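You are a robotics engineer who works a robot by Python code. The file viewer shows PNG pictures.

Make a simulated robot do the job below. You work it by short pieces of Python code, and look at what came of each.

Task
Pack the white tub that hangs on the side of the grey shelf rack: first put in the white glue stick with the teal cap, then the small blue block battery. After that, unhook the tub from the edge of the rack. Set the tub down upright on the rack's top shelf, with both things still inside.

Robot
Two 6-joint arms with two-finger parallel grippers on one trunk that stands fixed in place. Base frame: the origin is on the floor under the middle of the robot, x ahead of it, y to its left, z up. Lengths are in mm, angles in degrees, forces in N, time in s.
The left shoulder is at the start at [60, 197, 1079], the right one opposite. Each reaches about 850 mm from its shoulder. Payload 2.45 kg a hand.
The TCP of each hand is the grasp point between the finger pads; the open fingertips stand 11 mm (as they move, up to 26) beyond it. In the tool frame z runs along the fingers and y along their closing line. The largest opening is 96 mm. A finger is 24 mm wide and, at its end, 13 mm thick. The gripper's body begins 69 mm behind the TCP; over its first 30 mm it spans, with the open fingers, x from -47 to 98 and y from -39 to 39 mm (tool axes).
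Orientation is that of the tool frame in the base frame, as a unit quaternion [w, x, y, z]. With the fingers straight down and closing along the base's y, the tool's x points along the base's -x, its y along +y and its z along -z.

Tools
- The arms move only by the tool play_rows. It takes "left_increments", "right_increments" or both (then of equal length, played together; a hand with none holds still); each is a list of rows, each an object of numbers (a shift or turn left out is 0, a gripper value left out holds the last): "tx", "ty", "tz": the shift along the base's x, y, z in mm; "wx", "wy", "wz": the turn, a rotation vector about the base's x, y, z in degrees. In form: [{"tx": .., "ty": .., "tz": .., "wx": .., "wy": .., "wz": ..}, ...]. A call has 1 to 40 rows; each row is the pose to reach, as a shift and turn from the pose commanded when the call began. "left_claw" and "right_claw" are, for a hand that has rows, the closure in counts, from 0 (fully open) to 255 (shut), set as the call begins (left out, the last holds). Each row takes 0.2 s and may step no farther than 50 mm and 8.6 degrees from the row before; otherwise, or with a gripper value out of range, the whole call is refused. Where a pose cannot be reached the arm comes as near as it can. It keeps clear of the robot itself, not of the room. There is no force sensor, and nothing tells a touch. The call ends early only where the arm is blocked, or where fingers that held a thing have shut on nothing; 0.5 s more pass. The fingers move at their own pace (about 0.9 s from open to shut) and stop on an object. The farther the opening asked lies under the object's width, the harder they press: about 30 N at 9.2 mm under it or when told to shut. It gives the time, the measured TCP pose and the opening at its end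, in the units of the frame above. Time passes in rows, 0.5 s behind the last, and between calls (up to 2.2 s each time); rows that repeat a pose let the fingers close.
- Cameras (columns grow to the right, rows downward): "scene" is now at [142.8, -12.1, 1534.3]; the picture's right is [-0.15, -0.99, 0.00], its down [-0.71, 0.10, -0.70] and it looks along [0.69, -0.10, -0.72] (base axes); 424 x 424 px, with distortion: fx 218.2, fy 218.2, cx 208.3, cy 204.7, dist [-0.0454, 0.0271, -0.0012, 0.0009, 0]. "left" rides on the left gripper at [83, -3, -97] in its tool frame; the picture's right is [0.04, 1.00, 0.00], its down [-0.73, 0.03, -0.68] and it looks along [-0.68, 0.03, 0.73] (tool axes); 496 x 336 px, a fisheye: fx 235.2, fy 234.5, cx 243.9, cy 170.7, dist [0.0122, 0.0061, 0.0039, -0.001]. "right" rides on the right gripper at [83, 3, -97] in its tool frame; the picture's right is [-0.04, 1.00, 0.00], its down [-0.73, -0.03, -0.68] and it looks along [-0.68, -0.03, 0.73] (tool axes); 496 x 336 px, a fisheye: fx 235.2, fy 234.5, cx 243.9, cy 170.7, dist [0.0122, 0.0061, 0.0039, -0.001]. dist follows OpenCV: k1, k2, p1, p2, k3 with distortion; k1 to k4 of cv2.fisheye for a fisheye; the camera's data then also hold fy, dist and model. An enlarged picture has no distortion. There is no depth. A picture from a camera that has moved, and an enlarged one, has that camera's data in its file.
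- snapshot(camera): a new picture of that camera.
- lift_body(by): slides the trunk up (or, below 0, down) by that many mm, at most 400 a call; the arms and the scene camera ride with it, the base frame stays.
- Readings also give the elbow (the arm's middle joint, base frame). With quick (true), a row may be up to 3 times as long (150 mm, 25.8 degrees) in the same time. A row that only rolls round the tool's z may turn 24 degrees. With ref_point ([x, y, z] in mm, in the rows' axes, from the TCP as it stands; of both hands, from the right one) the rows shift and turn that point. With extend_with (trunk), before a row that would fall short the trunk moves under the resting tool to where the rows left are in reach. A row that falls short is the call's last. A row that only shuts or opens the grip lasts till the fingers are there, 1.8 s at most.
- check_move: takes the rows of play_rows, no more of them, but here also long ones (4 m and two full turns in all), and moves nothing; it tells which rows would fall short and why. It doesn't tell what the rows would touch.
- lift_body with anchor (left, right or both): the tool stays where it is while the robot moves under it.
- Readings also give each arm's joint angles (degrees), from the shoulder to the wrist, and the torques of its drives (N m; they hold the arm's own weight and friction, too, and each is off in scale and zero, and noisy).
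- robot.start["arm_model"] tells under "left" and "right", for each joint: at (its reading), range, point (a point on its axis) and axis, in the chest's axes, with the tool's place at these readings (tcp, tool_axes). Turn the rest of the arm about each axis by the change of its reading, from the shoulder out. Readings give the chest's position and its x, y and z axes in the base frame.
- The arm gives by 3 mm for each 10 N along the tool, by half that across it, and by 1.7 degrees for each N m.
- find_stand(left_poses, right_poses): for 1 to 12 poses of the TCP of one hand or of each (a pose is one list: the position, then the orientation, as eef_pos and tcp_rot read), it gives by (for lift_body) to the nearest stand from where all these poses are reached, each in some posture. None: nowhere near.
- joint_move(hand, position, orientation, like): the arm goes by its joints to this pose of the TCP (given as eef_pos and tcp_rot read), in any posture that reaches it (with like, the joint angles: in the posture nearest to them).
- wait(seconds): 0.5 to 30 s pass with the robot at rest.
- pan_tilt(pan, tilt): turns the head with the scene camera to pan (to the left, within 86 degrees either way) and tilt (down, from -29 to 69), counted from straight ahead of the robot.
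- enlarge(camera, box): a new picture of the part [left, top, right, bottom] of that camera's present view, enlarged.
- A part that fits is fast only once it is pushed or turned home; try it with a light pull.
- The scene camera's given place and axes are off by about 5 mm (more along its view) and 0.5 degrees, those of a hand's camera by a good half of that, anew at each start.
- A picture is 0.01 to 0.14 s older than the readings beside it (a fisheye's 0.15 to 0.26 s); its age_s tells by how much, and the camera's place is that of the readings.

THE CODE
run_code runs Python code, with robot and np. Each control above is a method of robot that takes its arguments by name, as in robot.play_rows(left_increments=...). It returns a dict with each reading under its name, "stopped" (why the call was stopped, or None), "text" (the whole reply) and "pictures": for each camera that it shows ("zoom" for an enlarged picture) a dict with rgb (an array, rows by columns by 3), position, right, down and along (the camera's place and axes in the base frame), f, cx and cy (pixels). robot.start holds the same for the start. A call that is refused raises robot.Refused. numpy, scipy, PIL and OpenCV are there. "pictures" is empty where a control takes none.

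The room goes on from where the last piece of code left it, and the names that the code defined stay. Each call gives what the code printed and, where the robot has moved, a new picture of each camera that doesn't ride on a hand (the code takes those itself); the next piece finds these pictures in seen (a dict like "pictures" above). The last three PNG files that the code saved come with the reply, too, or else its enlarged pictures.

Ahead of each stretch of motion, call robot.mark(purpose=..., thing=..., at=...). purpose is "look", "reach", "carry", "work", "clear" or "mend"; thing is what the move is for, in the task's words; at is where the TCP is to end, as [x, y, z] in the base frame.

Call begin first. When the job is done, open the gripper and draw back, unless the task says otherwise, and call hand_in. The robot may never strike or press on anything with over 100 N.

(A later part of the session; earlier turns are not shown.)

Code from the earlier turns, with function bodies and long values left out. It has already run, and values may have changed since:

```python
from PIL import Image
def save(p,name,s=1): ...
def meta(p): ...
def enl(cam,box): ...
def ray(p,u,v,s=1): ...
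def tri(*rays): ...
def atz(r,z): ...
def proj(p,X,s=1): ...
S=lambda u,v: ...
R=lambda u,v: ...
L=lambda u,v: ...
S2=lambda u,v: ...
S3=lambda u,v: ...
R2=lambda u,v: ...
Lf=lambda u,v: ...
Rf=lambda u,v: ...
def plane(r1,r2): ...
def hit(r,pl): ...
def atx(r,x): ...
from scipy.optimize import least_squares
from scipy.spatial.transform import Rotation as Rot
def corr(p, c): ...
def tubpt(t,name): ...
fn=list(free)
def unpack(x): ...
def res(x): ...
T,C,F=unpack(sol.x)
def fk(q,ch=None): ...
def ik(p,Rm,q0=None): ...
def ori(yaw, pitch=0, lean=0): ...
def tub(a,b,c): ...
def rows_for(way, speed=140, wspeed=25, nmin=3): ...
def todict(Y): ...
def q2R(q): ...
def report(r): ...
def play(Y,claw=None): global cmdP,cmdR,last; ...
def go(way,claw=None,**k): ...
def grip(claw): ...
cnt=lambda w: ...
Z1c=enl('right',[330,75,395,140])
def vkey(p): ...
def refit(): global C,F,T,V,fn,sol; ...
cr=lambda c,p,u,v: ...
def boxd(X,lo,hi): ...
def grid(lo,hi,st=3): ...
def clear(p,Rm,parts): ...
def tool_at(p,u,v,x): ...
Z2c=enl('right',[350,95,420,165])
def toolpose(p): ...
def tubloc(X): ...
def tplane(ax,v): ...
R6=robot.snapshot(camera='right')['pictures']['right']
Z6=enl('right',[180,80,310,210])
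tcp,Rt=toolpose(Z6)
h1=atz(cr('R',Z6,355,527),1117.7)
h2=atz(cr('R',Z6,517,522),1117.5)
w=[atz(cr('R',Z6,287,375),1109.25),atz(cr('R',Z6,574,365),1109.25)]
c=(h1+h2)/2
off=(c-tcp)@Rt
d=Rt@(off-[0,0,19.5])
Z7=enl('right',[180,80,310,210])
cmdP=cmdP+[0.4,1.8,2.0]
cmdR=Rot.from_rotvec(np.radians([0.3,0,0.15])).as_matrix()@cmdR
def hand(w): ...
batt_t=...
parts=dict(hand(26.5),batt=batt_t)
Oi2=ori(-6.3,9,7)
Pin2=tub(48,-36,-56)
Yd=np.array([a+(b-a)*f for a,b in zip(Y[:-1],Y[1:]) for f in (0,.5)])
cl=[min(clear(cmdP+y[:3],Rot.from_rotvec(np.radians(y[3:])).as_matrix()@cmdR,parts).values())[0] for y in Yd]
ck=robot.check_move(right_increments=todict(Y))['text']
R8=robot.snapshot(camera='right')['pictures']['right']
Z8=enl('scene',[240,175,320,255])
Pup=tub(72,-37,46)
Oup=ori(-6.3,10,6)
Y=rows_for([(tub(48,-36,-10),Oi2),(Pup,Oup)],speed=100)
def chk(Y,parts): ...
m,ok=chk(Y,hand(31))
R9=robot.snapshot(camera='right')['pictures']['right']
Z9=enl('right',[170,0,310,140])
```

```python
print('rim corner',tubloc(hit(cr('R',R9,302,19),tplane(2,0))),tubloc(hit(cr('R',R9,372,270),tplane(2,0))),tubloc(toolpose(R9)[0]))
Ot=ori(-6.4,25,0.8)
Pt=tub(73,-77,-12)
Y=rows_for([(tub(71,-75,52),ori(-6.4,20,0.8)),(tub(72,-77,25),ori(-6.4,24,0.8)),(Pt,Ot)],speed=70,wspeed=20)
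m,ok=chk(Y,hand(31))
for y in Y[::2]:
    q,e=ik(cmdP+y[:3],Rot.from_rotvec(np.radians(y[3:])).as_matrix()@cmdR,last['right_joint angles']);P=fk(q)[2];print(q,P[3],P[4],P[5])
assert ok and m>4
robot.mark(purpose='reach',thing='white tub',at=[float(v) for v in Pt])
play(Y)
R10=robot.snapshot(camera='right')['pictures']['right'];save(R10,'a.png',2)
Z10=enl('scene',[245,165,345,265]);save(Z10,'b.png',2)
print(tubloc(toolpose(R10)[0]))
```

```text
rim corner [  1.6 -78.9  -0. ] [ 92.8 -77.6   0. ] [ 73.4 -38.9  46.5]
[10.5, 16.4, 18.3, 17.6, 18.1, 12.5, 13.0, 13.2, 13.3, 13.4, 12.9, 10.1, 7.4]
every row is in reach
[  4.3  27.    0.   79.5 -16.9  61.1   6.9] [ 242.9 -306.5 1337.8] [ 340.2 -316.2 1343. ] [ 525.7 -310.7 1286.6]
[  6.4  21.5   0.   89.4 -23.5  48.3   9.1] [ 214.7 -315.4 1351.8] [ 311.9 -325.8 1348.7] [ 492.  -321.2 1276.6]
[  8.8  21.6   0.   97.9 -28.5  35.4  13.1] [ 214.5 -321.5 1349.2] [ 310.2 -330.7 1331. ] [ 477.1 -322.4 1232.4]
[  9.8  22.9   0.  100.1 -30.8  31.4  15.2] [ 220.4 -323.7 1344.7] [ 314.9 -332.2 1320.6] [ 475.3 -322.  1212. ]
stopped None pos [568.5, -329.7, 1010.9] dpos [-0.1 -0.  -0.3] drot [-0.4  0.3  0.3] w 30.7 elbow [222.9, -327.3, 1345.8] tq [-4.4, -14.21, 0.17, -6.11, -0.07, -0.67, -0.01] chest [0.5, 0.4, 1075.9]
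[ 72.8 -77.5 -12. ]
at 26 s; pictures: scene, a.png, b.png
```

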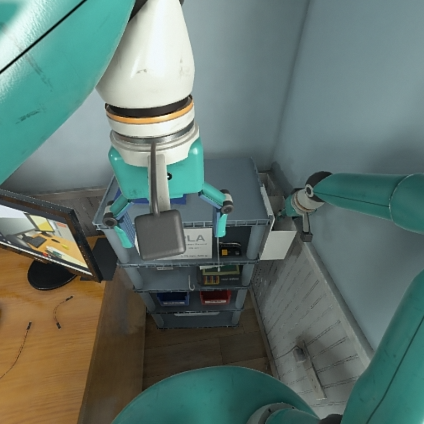

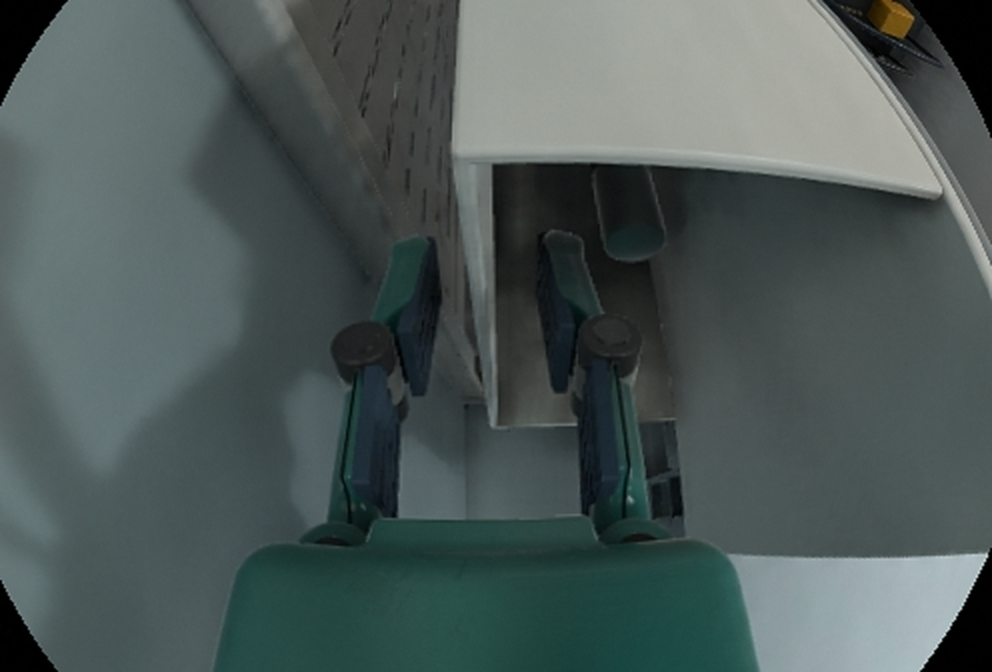

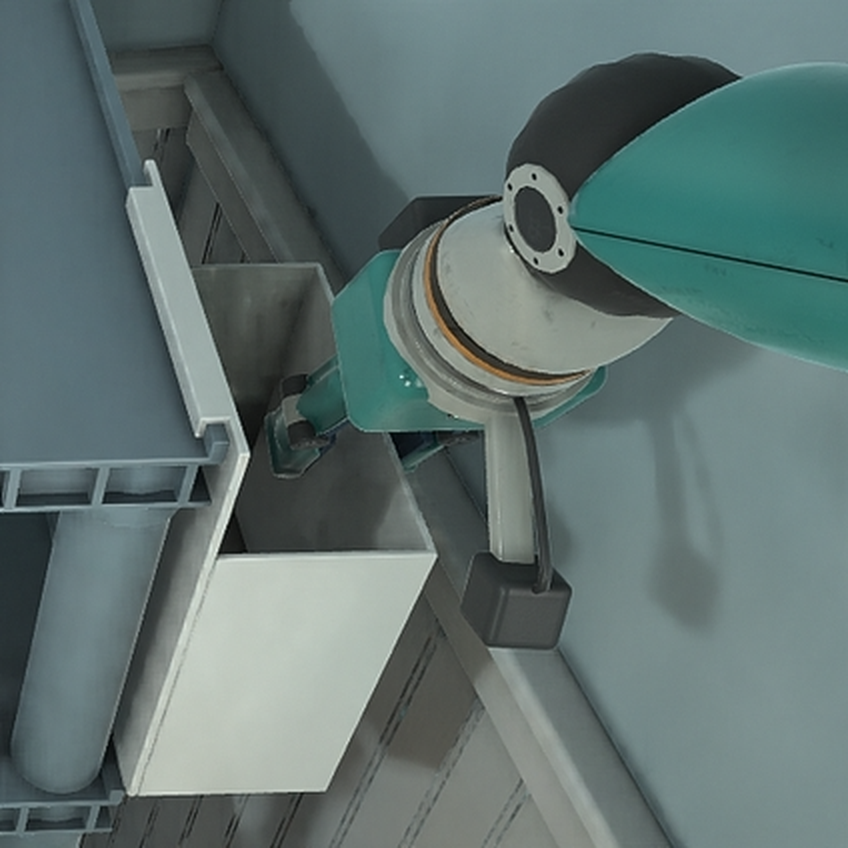

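```python
r=grip(255)
R11=robot.snapshot(camera='right')['pictures']['right']
assert r['stopped'] is None and r['right_gripper_width']<5
tgt=cmdP+[0,0,28]
robot.mark(purpose='work',thing='white tub (unhook it from the edge of the rack)',at=[float(v) for v in tgt])
Pgrip=cmdP.copy()
go([(tgt,cmdR)],speed=35)
R12=robot.snapshot(camera='right')['pictures']['right']
Image.fromarray(np.vstack([R11['rgb'],R12['rgb']]).astype(np.uint8)).resize((992,1344),Image.LANCZOS).save('a.png')
Z12=enl('scene',[245,175,325,255]);save(Z12,'b.png',2)
```

```text
stopped None pos [568.0, -330.3, 1011.0] dpos [-0.6 -0.6 -0.2] drot [-0.3 -0.2  0. ] w 3.1 elbow [219.0, -323.3, 1347.9] tq [-4.34, -13.79, 0.17, -6.01, -0.17, -0.66, 0.0] chest [0.4, 0.5, 1075.9]
stopped None pos [567.1, -331.1, 1036.7] dpos [-1.5 -1.4 -2.5] drot [-0.5 -0.1  0.4] w 3.1 elbow [210.6, -323.2, 1351.9] tq [-5.88, -15.05, 0.21, -7.09, 0.27, -1.18, 0.18] chest [0.7, 0.1, 1075.9]
at 29 s; pictures: scene, a.png, b.png
```

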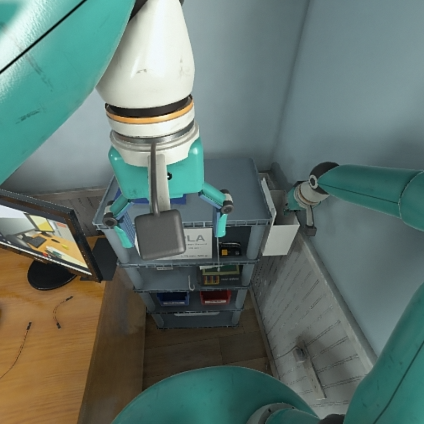

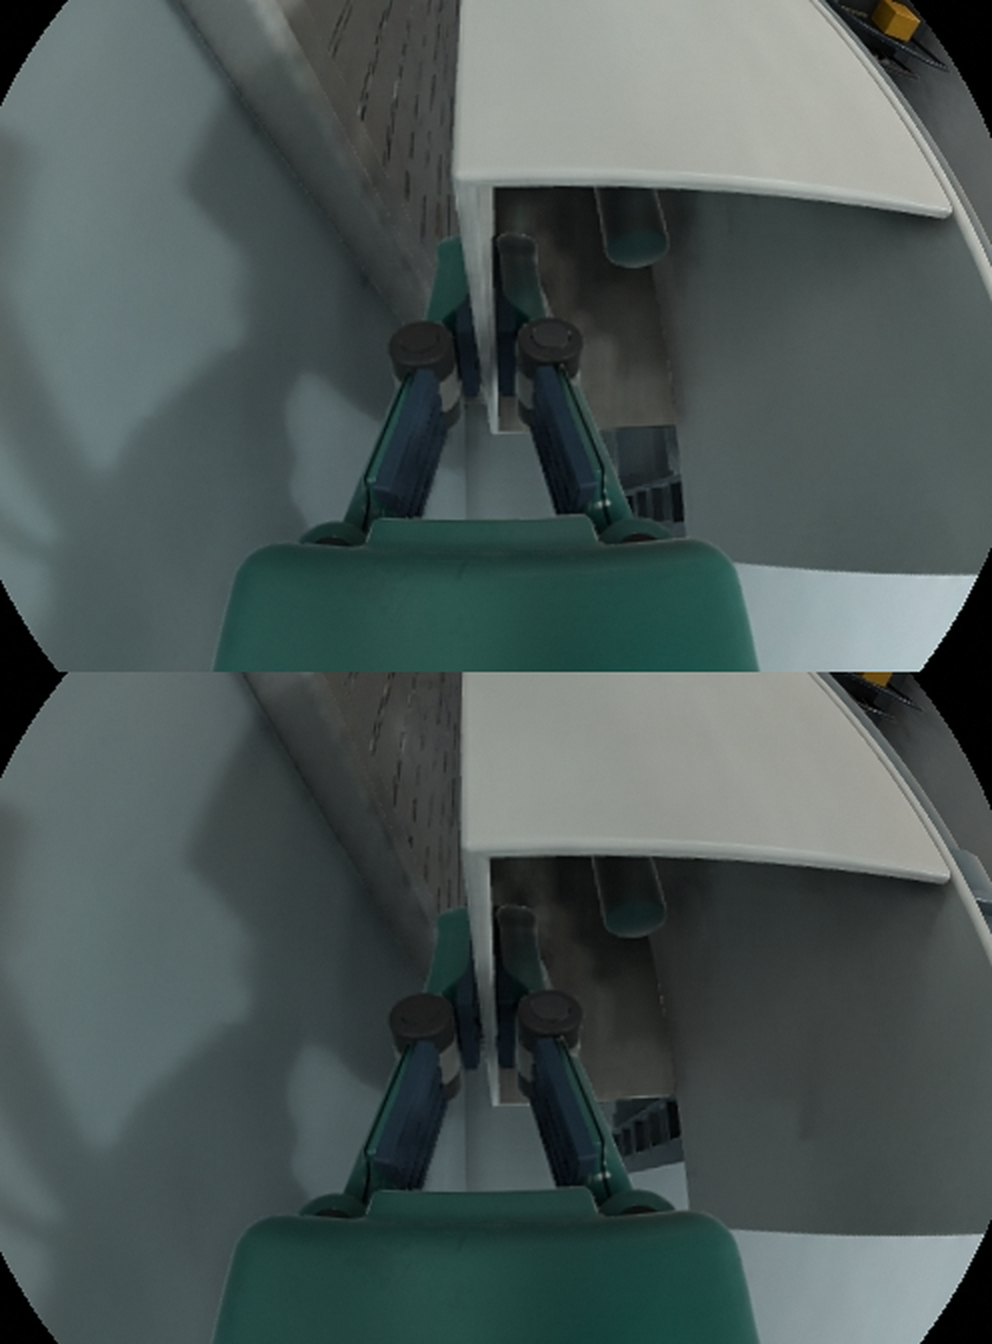

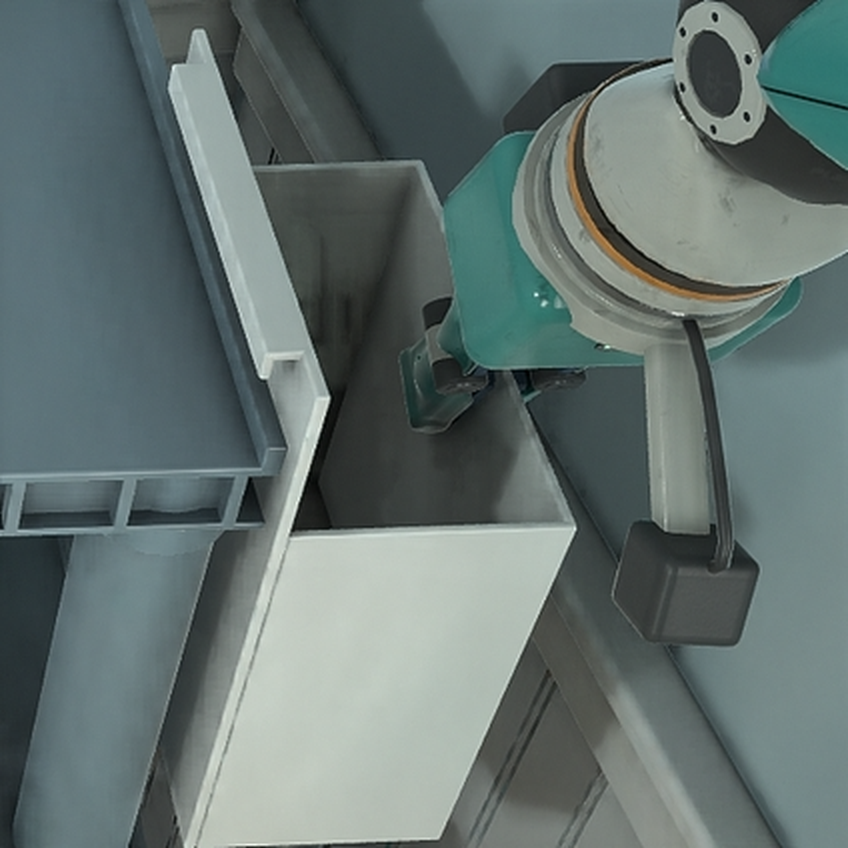

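```python
T0=T.copy();T0[:5]=0
def fitpose(ob,x0):
    def f(x):
        r=[]
        for c,p,n,u,v in ob:
            X=x[:3]+Rot.from_euler('ZXY',x[3:],degrees=True).apply(tubpt(T0,n));o,d=cr(c,p,u,v);r+=list(np.cross(X-o,d))
        return np.array(r)
    s=least_squares(f,x0);print('pose',s.x.round(2),'res',np.abs(s.fun).max().round(2));return s.x
ob=[('S',Z12,'rno',578,526),('S',Z12,'rfo',423,159),('S',Z12,'bno',441,839),('S',Z12,'pni',330,398),('S',Z12,'pnp',318,399),('S',Z12,'pfi',203,29),('S',Z12,'rni',288,537),('S',Z12,'bnp',188,846),
('R',R12,'rno',462,850-672),('R',R12,'rni',951,878-672),('R',R12,'rfo',492,1105-672),('R',R12,'rfi',677,1097-672)]
np.set_printoptions(precision=2,suppress=True)
xp=fitpose(ob,np.r_[T[:3]+[0,0,27],-6.3,0,0]);fitpose(ob[:8],xp)
print(toolpose(R12)[0],cmdP)
print('shelf z from battery views',tri(cr('R',Z6,316,96),cr('R',Z2c,209,325),cr('R',Z1c,277,333)),tri(cr('R',R6,646,168),cr('R',Z2c,918,307)))
RZ=Rot.from_euler('Z',-6.34,degrees=True);SC=F[fn.index('shelfc')]
print('cloth in shelf frame',RZ.inv().apply(F[fn.index('cloth')]-SC),RZ.inv().apply(atz(cr('R',R6,588,452),1070)-SC),'tub',RZ.inv().apply(xp[:3]-SC))
```

```text
pose [ 504.89 -245.74 1049.4    -6.45   -0.89   -0.13] res 1.36
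pose [ 505.56 -246.06 1048.17   -6.42   -0.96   -0.09] res 0.44
[ 567.98 -331.98 1036.54] [ 568.64 -329.69 1039.16]
shelf z from battery views (array([ 595.36,  -77.23, 1073.64]), [1.5, 0.6, 0.9]) (array([ 602.27,   -9.14, 1074.79]), [1.1, 1.1])
cloth in shelf frame [ 67.47 240.58   1.14] [296.41 232.46   0.43] tub [ -7.6   -9.98 -20.18]
at 29 s; pictures: none, as the robot has not moved
```

```python
np.set_printoptions(precision=1,suppress=True)
Rp=Rot.from_euler('ZXY',xp[3:],degrees=True)
tub_t=(xp[:3]+Rp.apply(grid([0,-79,-158.2],[152,3.6,0],4))-cmdP)@cmdR
Of=(RZ*Rot.from_euler('XY',[0.9,0.1],degrees=True)*RZ.inv()).as_matrix()@cmdR
sh=lambda a,b,z:np.r_[(cmdP+RZ.apply([a,b,0]))[:2],z]
Pf=sh(47,160,1213.3)
Y=rows_for([(sh(0,-5,1075),cmdR),(sh(0,-5,1200),cmdR),(sh(3,-4,1254),cmdR),(sh(47,160,1254),Of),(sh(47,160,1230),Of),(Pf,Of)],speed=80)
cl=[]
for y in np.array([a+(b-a)*f for a,b in zip(Y[:-1],Y[1:]) for f in (0,.5)]):
    X=RZ.inv().apply(cmdP+y[:3]+tub_t@(Rot.from_rotvec(np.radians(y[3:])).as_matrix()@cmdR).T-SC)
    cl.append(round(float(min(boxd(X,[0,-5,-25],[310,0,8]).min(),boxd(X,[0,0,-25],[310,490,0]).min())),1))
print(len(Y),cl);ck=robot.check_move(right_increments=todict(Y))['text'];print(ck)
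assert 'every row' in ck and min(cl[10:-14])>5
robot.mark(purpose='carry',thing='white tub',at=[float(v) for v in Pf])
play(Y)
R13=robot.snapshot(camera='right')['pictures']['right'];save(R13,'a.png',2)
L13=robot.snapshot(camera='left')['pictures']['left'];save(L13,'b.png',2)
Z13=enl('scene',[175,110,285,220]);save(Z13,'c.png',2)
```

```text
26 [1.6, 1.9, 2.3, 2.7, 3.1, 3.6, 4.1, 4.6, 5.1, 5.6, 6.1, 6.5, 6.8, 7.1, 7.4, 7.5, 7.7, 7.8, 8.0, 8.1, 8.2, 8.3, 8.4, 6.3, 13.1, 17.8, 23.1, 25.3, 27.4, 28.4, 29.3, 29.5, 29.7, 29.8, 32.3, 36.6, 36.3, 35.5, 34.8, 33.3, 31.8, 27.2, 22.6, 17.3, 11.9, 7.9, 3.8, 1.3, -1.2, -2.0]
every row is in reach
stopped None pos [632.4, -175.0, 1215.4] dpos [-0.6  0.9  2.1] drot [-0.1 -0.1  0.1] w 3.1 elbow [266.8, -228.5, 1342.1] tq [-5.55, -15.24, 0.22, -6.18, -0.1, -0.93, 0.14] chest [0.2, 0.5, 1076.0]
at 34 s; pictures: scene, a.png, b.png, c.png
```

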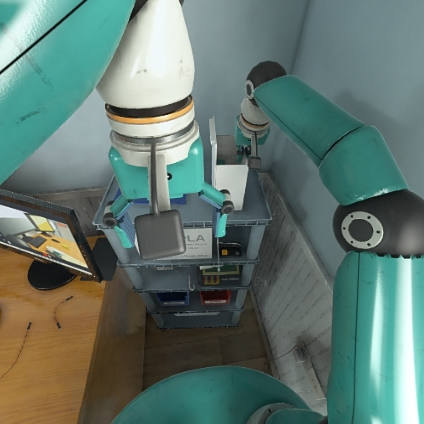

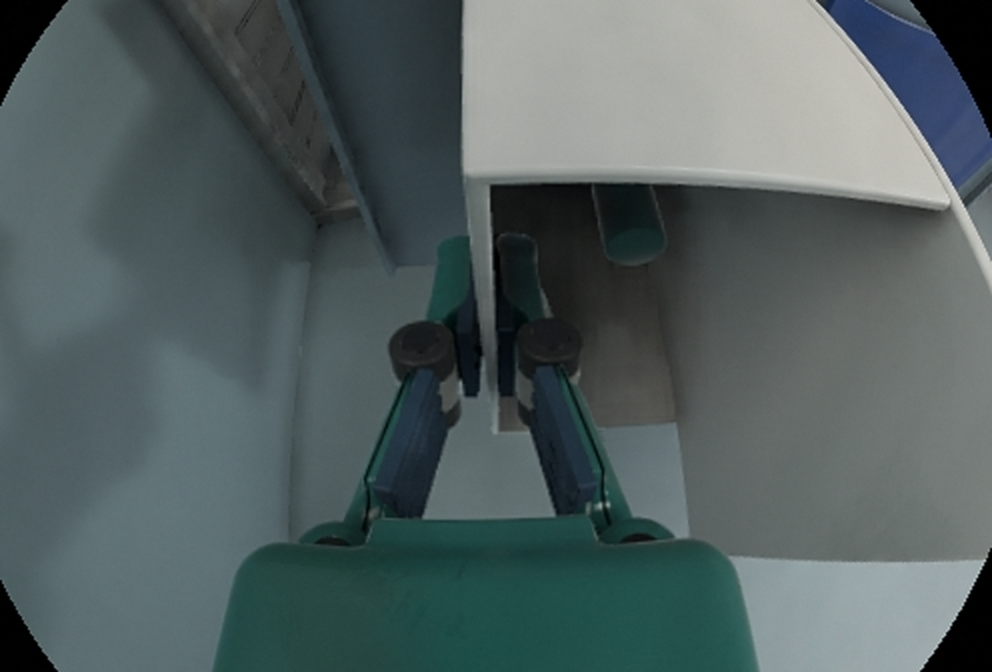

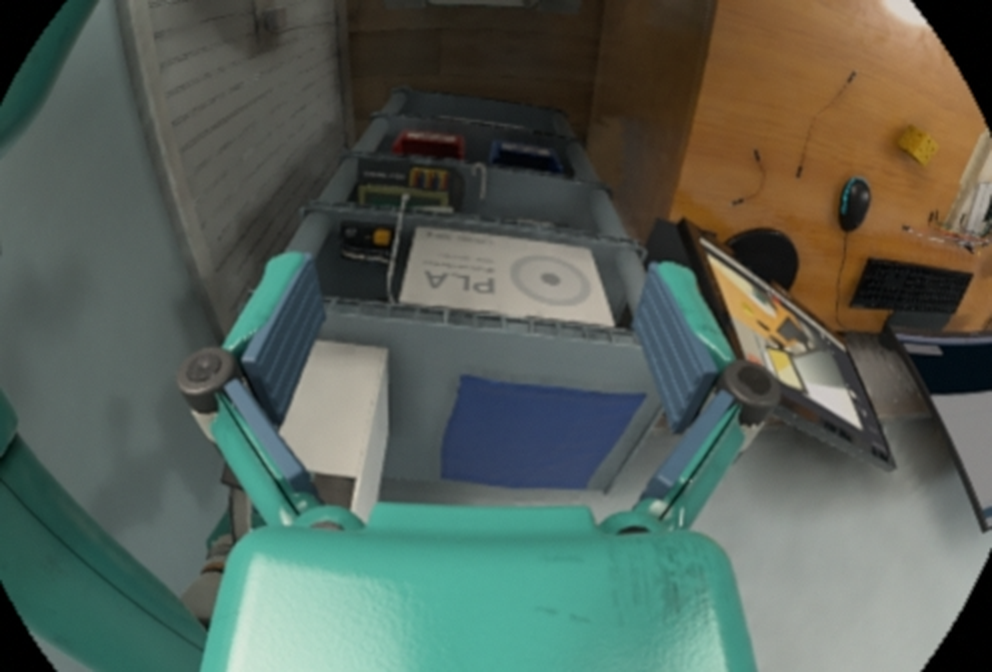

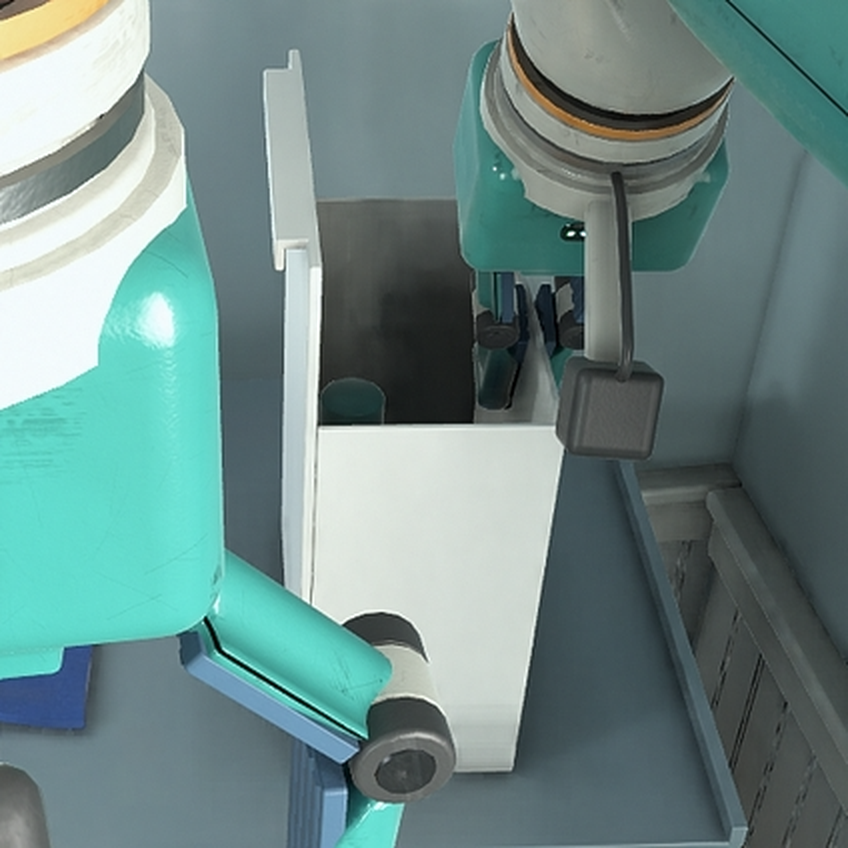

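```python
np.set_printoptions(precision=2,suppress=True)
ZL13=enl('left',[140,155,220,245]);save(ZL13,'a.png',2)
Z13b=enl('scene',[228,190,268,230]);save(Z13b,'b.png',2)
ob=[('S',Z13,'bno',514,772),('S',Z13,'pni',321,266),('S',Z13,'pnp',309,266),('S',Z13,'pfi',299,50),('S',Z13,'rni',319,429),
('R',R13,'rno',463,177),('R',R13,'rni',951,205),('R',R13,'rfo',492,433),('R',R13,'rfi',676,422)]
fitpose(ob,np.r_[570,-91,1227,-6.3,0,0])
print(toolpose(R13)[0])
```

```text
pose [ 569.59  -89.97 1229.38   -7.      0.17    0.25] res 1.22
[ 631.26 -177.09 1214.8 ]
at 34 s; pictures: a.png, b.png
```

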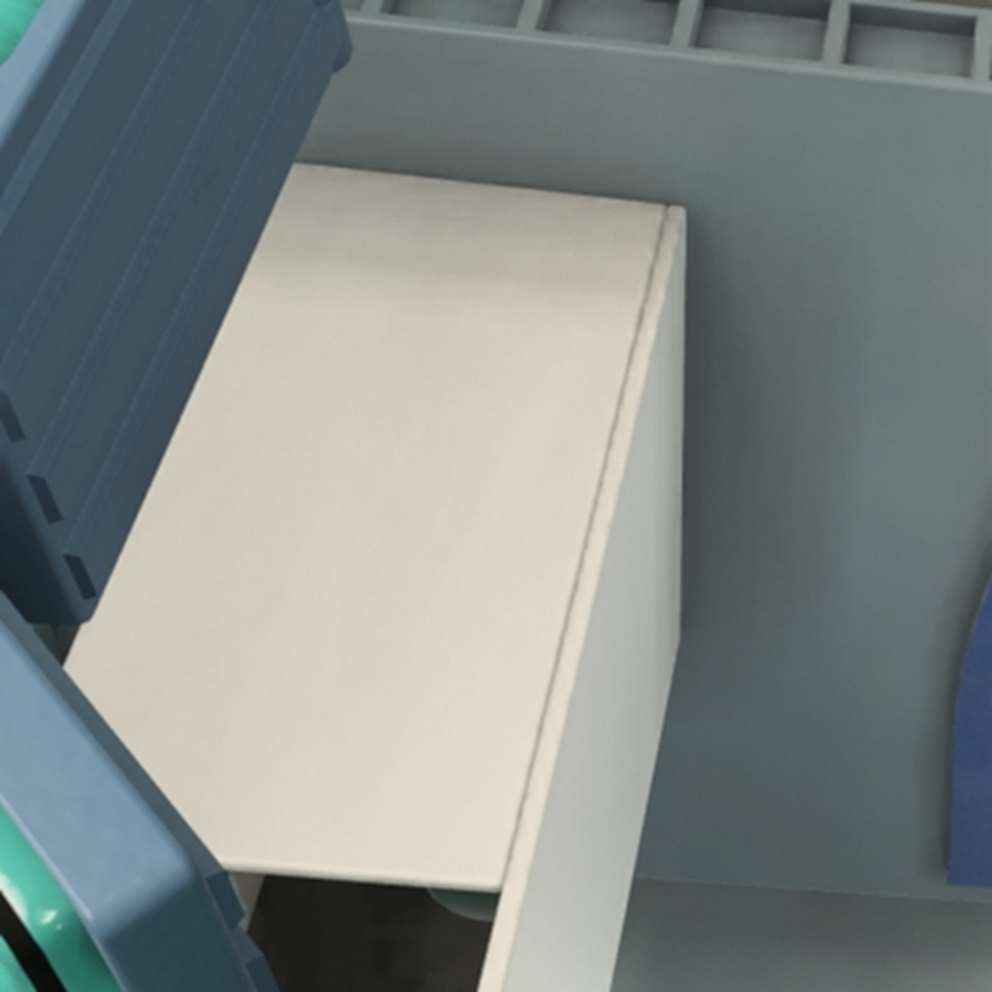

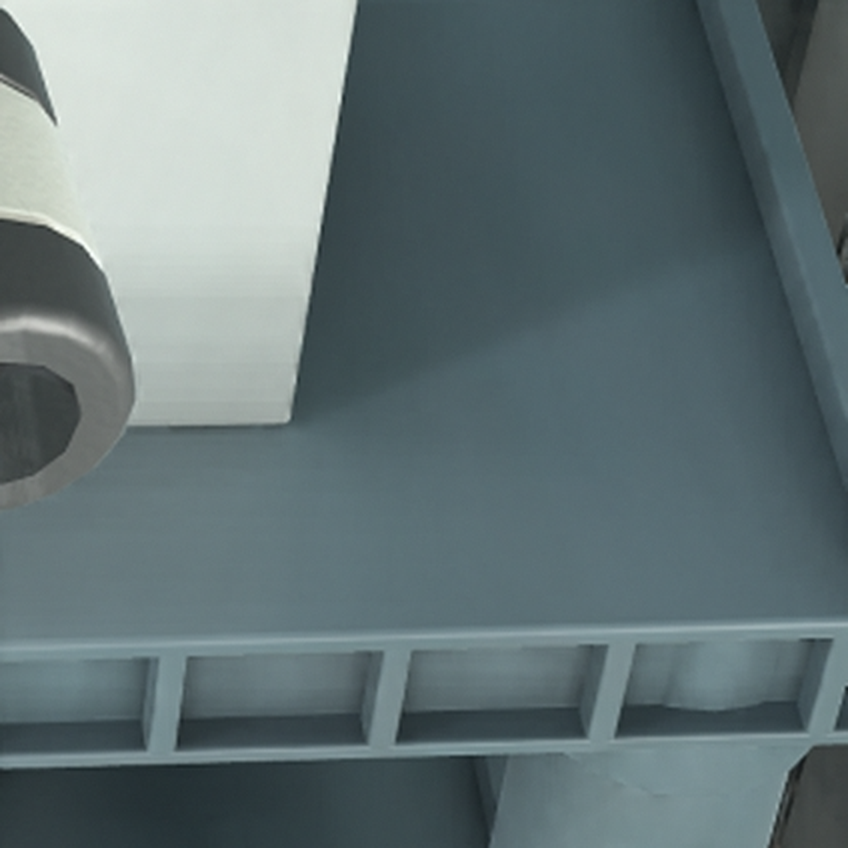

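```python
np.set_printoptions(precision=1,suppress=True)
robot.mark(purpose='carry',thing='white tub',at=[float(v) for v in cmdP+[0,0,-2]])
play(np.array([[0,0,-2.,0,0,0]]))
Pe=np.array([470,-215,1305.]);Oe=ori(-6.4,22,0)
robot.mark(purpose='clear',thing='white tub',at=[float(v) for v in Pe])
r=grip(cnt(40))
assert r['right_gripper_width']>35
Y=rows_for([(cmdP-cmdR[:,2]*60,cmdR),(cmdP-cmdR[:,2]*95,cmdR),(Pe,Oe)],speed=110)
print(cmdP+Y[:,:3]);ck=robot.check_move(right_increments=todict(Y))['text'];print(ck);assert 'every row' in ck
play(Y)
R14=robot.snapshot(camera='right')['pictures']['right'];save(R14,'a.png',2)
L14=robot.snapshot(camera='left')['pictures']['left'];save(L14,'b.png',2)
Z14=enl('scene',[175,110,285,220]);save(Z14,'c.png',2)
```

```text
stopped None pos [632.6, -175.1, 1215.4] dpos [-0.4  0.8  4.1] drot [-0.1 -0.2  0.1] w 3.1 elbow [266.8, -228.5, 1342.1] tq [-4.04, -11.74, 0.12, -4.76, 0.27, 0.07, 0.0] chest [0.1, 0.6, 1076.0]
stopped None pos [633.1, -175.4, 1211.3] dpos [0.1 0.5 0. ] drot [ 0.  -0.2  0.1] w 39.9 elbow [264.9, -229.0, 1342.5] tq [-5.27, -14.57, 0.15, -6.44, -0.18, -0.61, 0.02] chest [0.4, 0.5, 1075.9]
[[ 630.4 -175.7 1216.8]
 [ 623.5 -175.4 1231.9]
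 [ 613.2 -174.9 1254. ]
 [ 600.7 -174.3 1280.9]
 [ 573.  -181.5 1293.6]
 [ 542.6 -191.1 1298.6]
 [ 514.6 -200.2 1301.6]
 [ 491.5 -207.9 1303.6]
 [ 475.8 -213.1 1304.6]
 [ 470.  -215.  1305. ]]
every row is in reach
stopped None pos [469.1, -215.4, 1303.4] dpos [-0.9 -0.4 -1.6] drot [ 0.2 -0.2  0.1] w 39.9 elbow [131.1, -278.1, 1397.2] tq [-3.19, -6.68, 0.05, -6.29, -0.19, -0.44, -0.01] chest [0.2, 0.5, 1075.9]
at 38 s; pictures: scene, a.png, b.png, c.png
```

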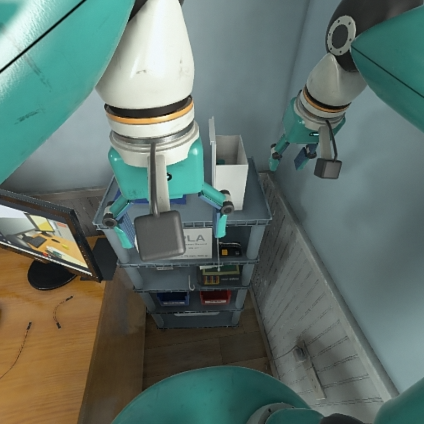

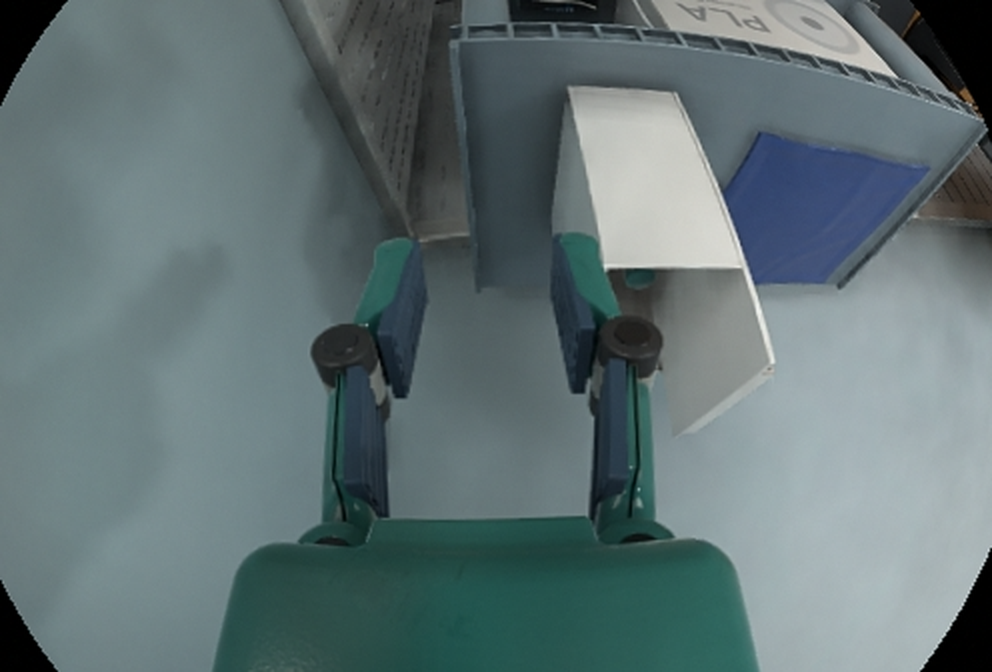

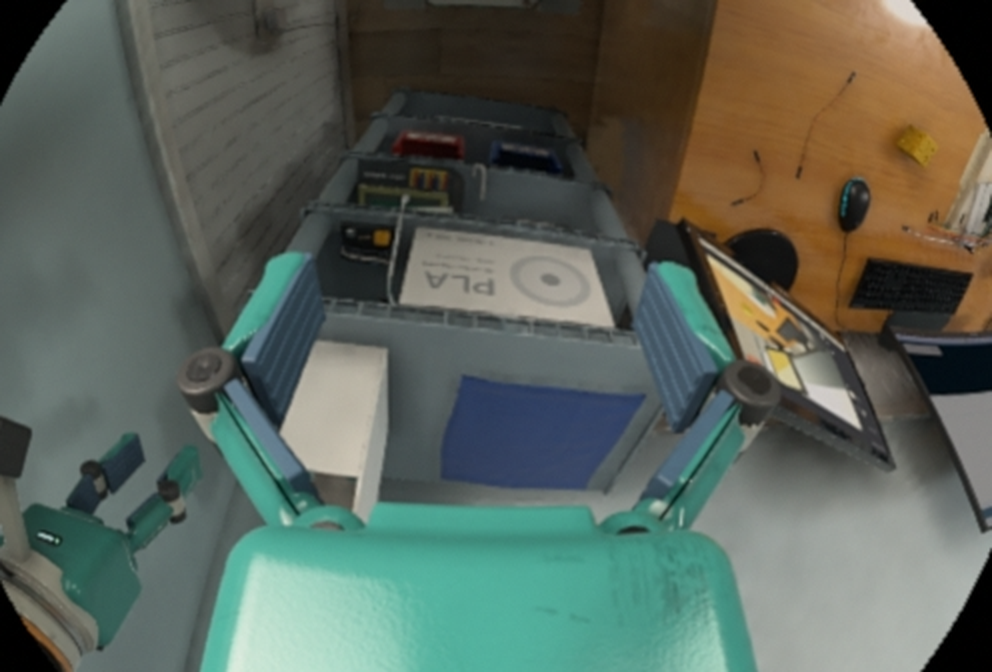

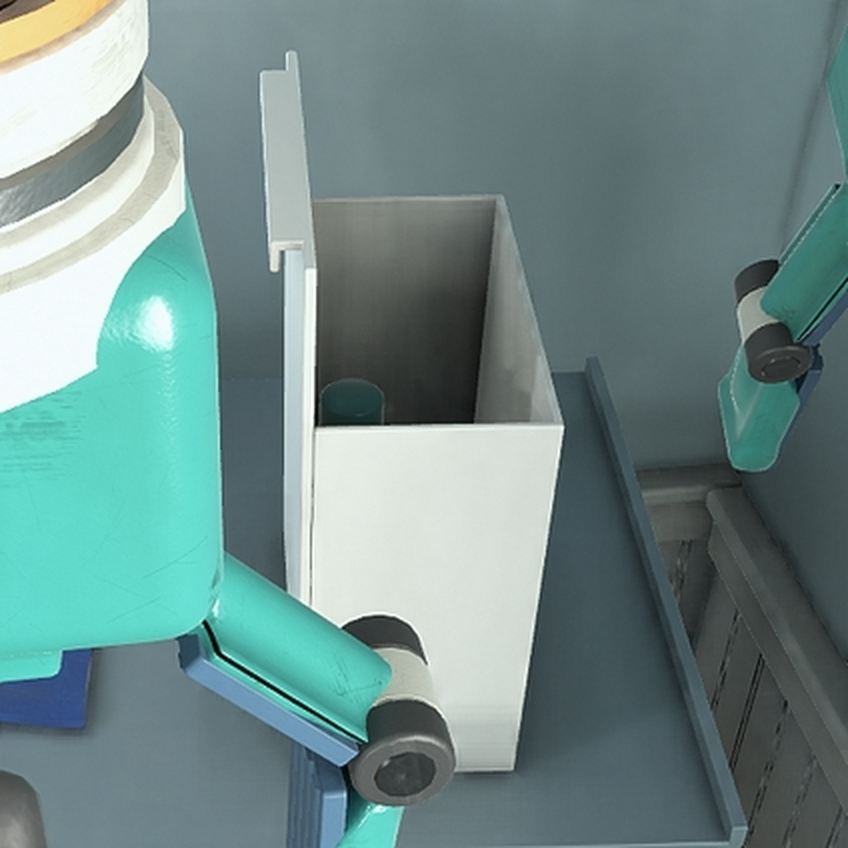

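Request:
hand_in()

```text
Handed in.
```

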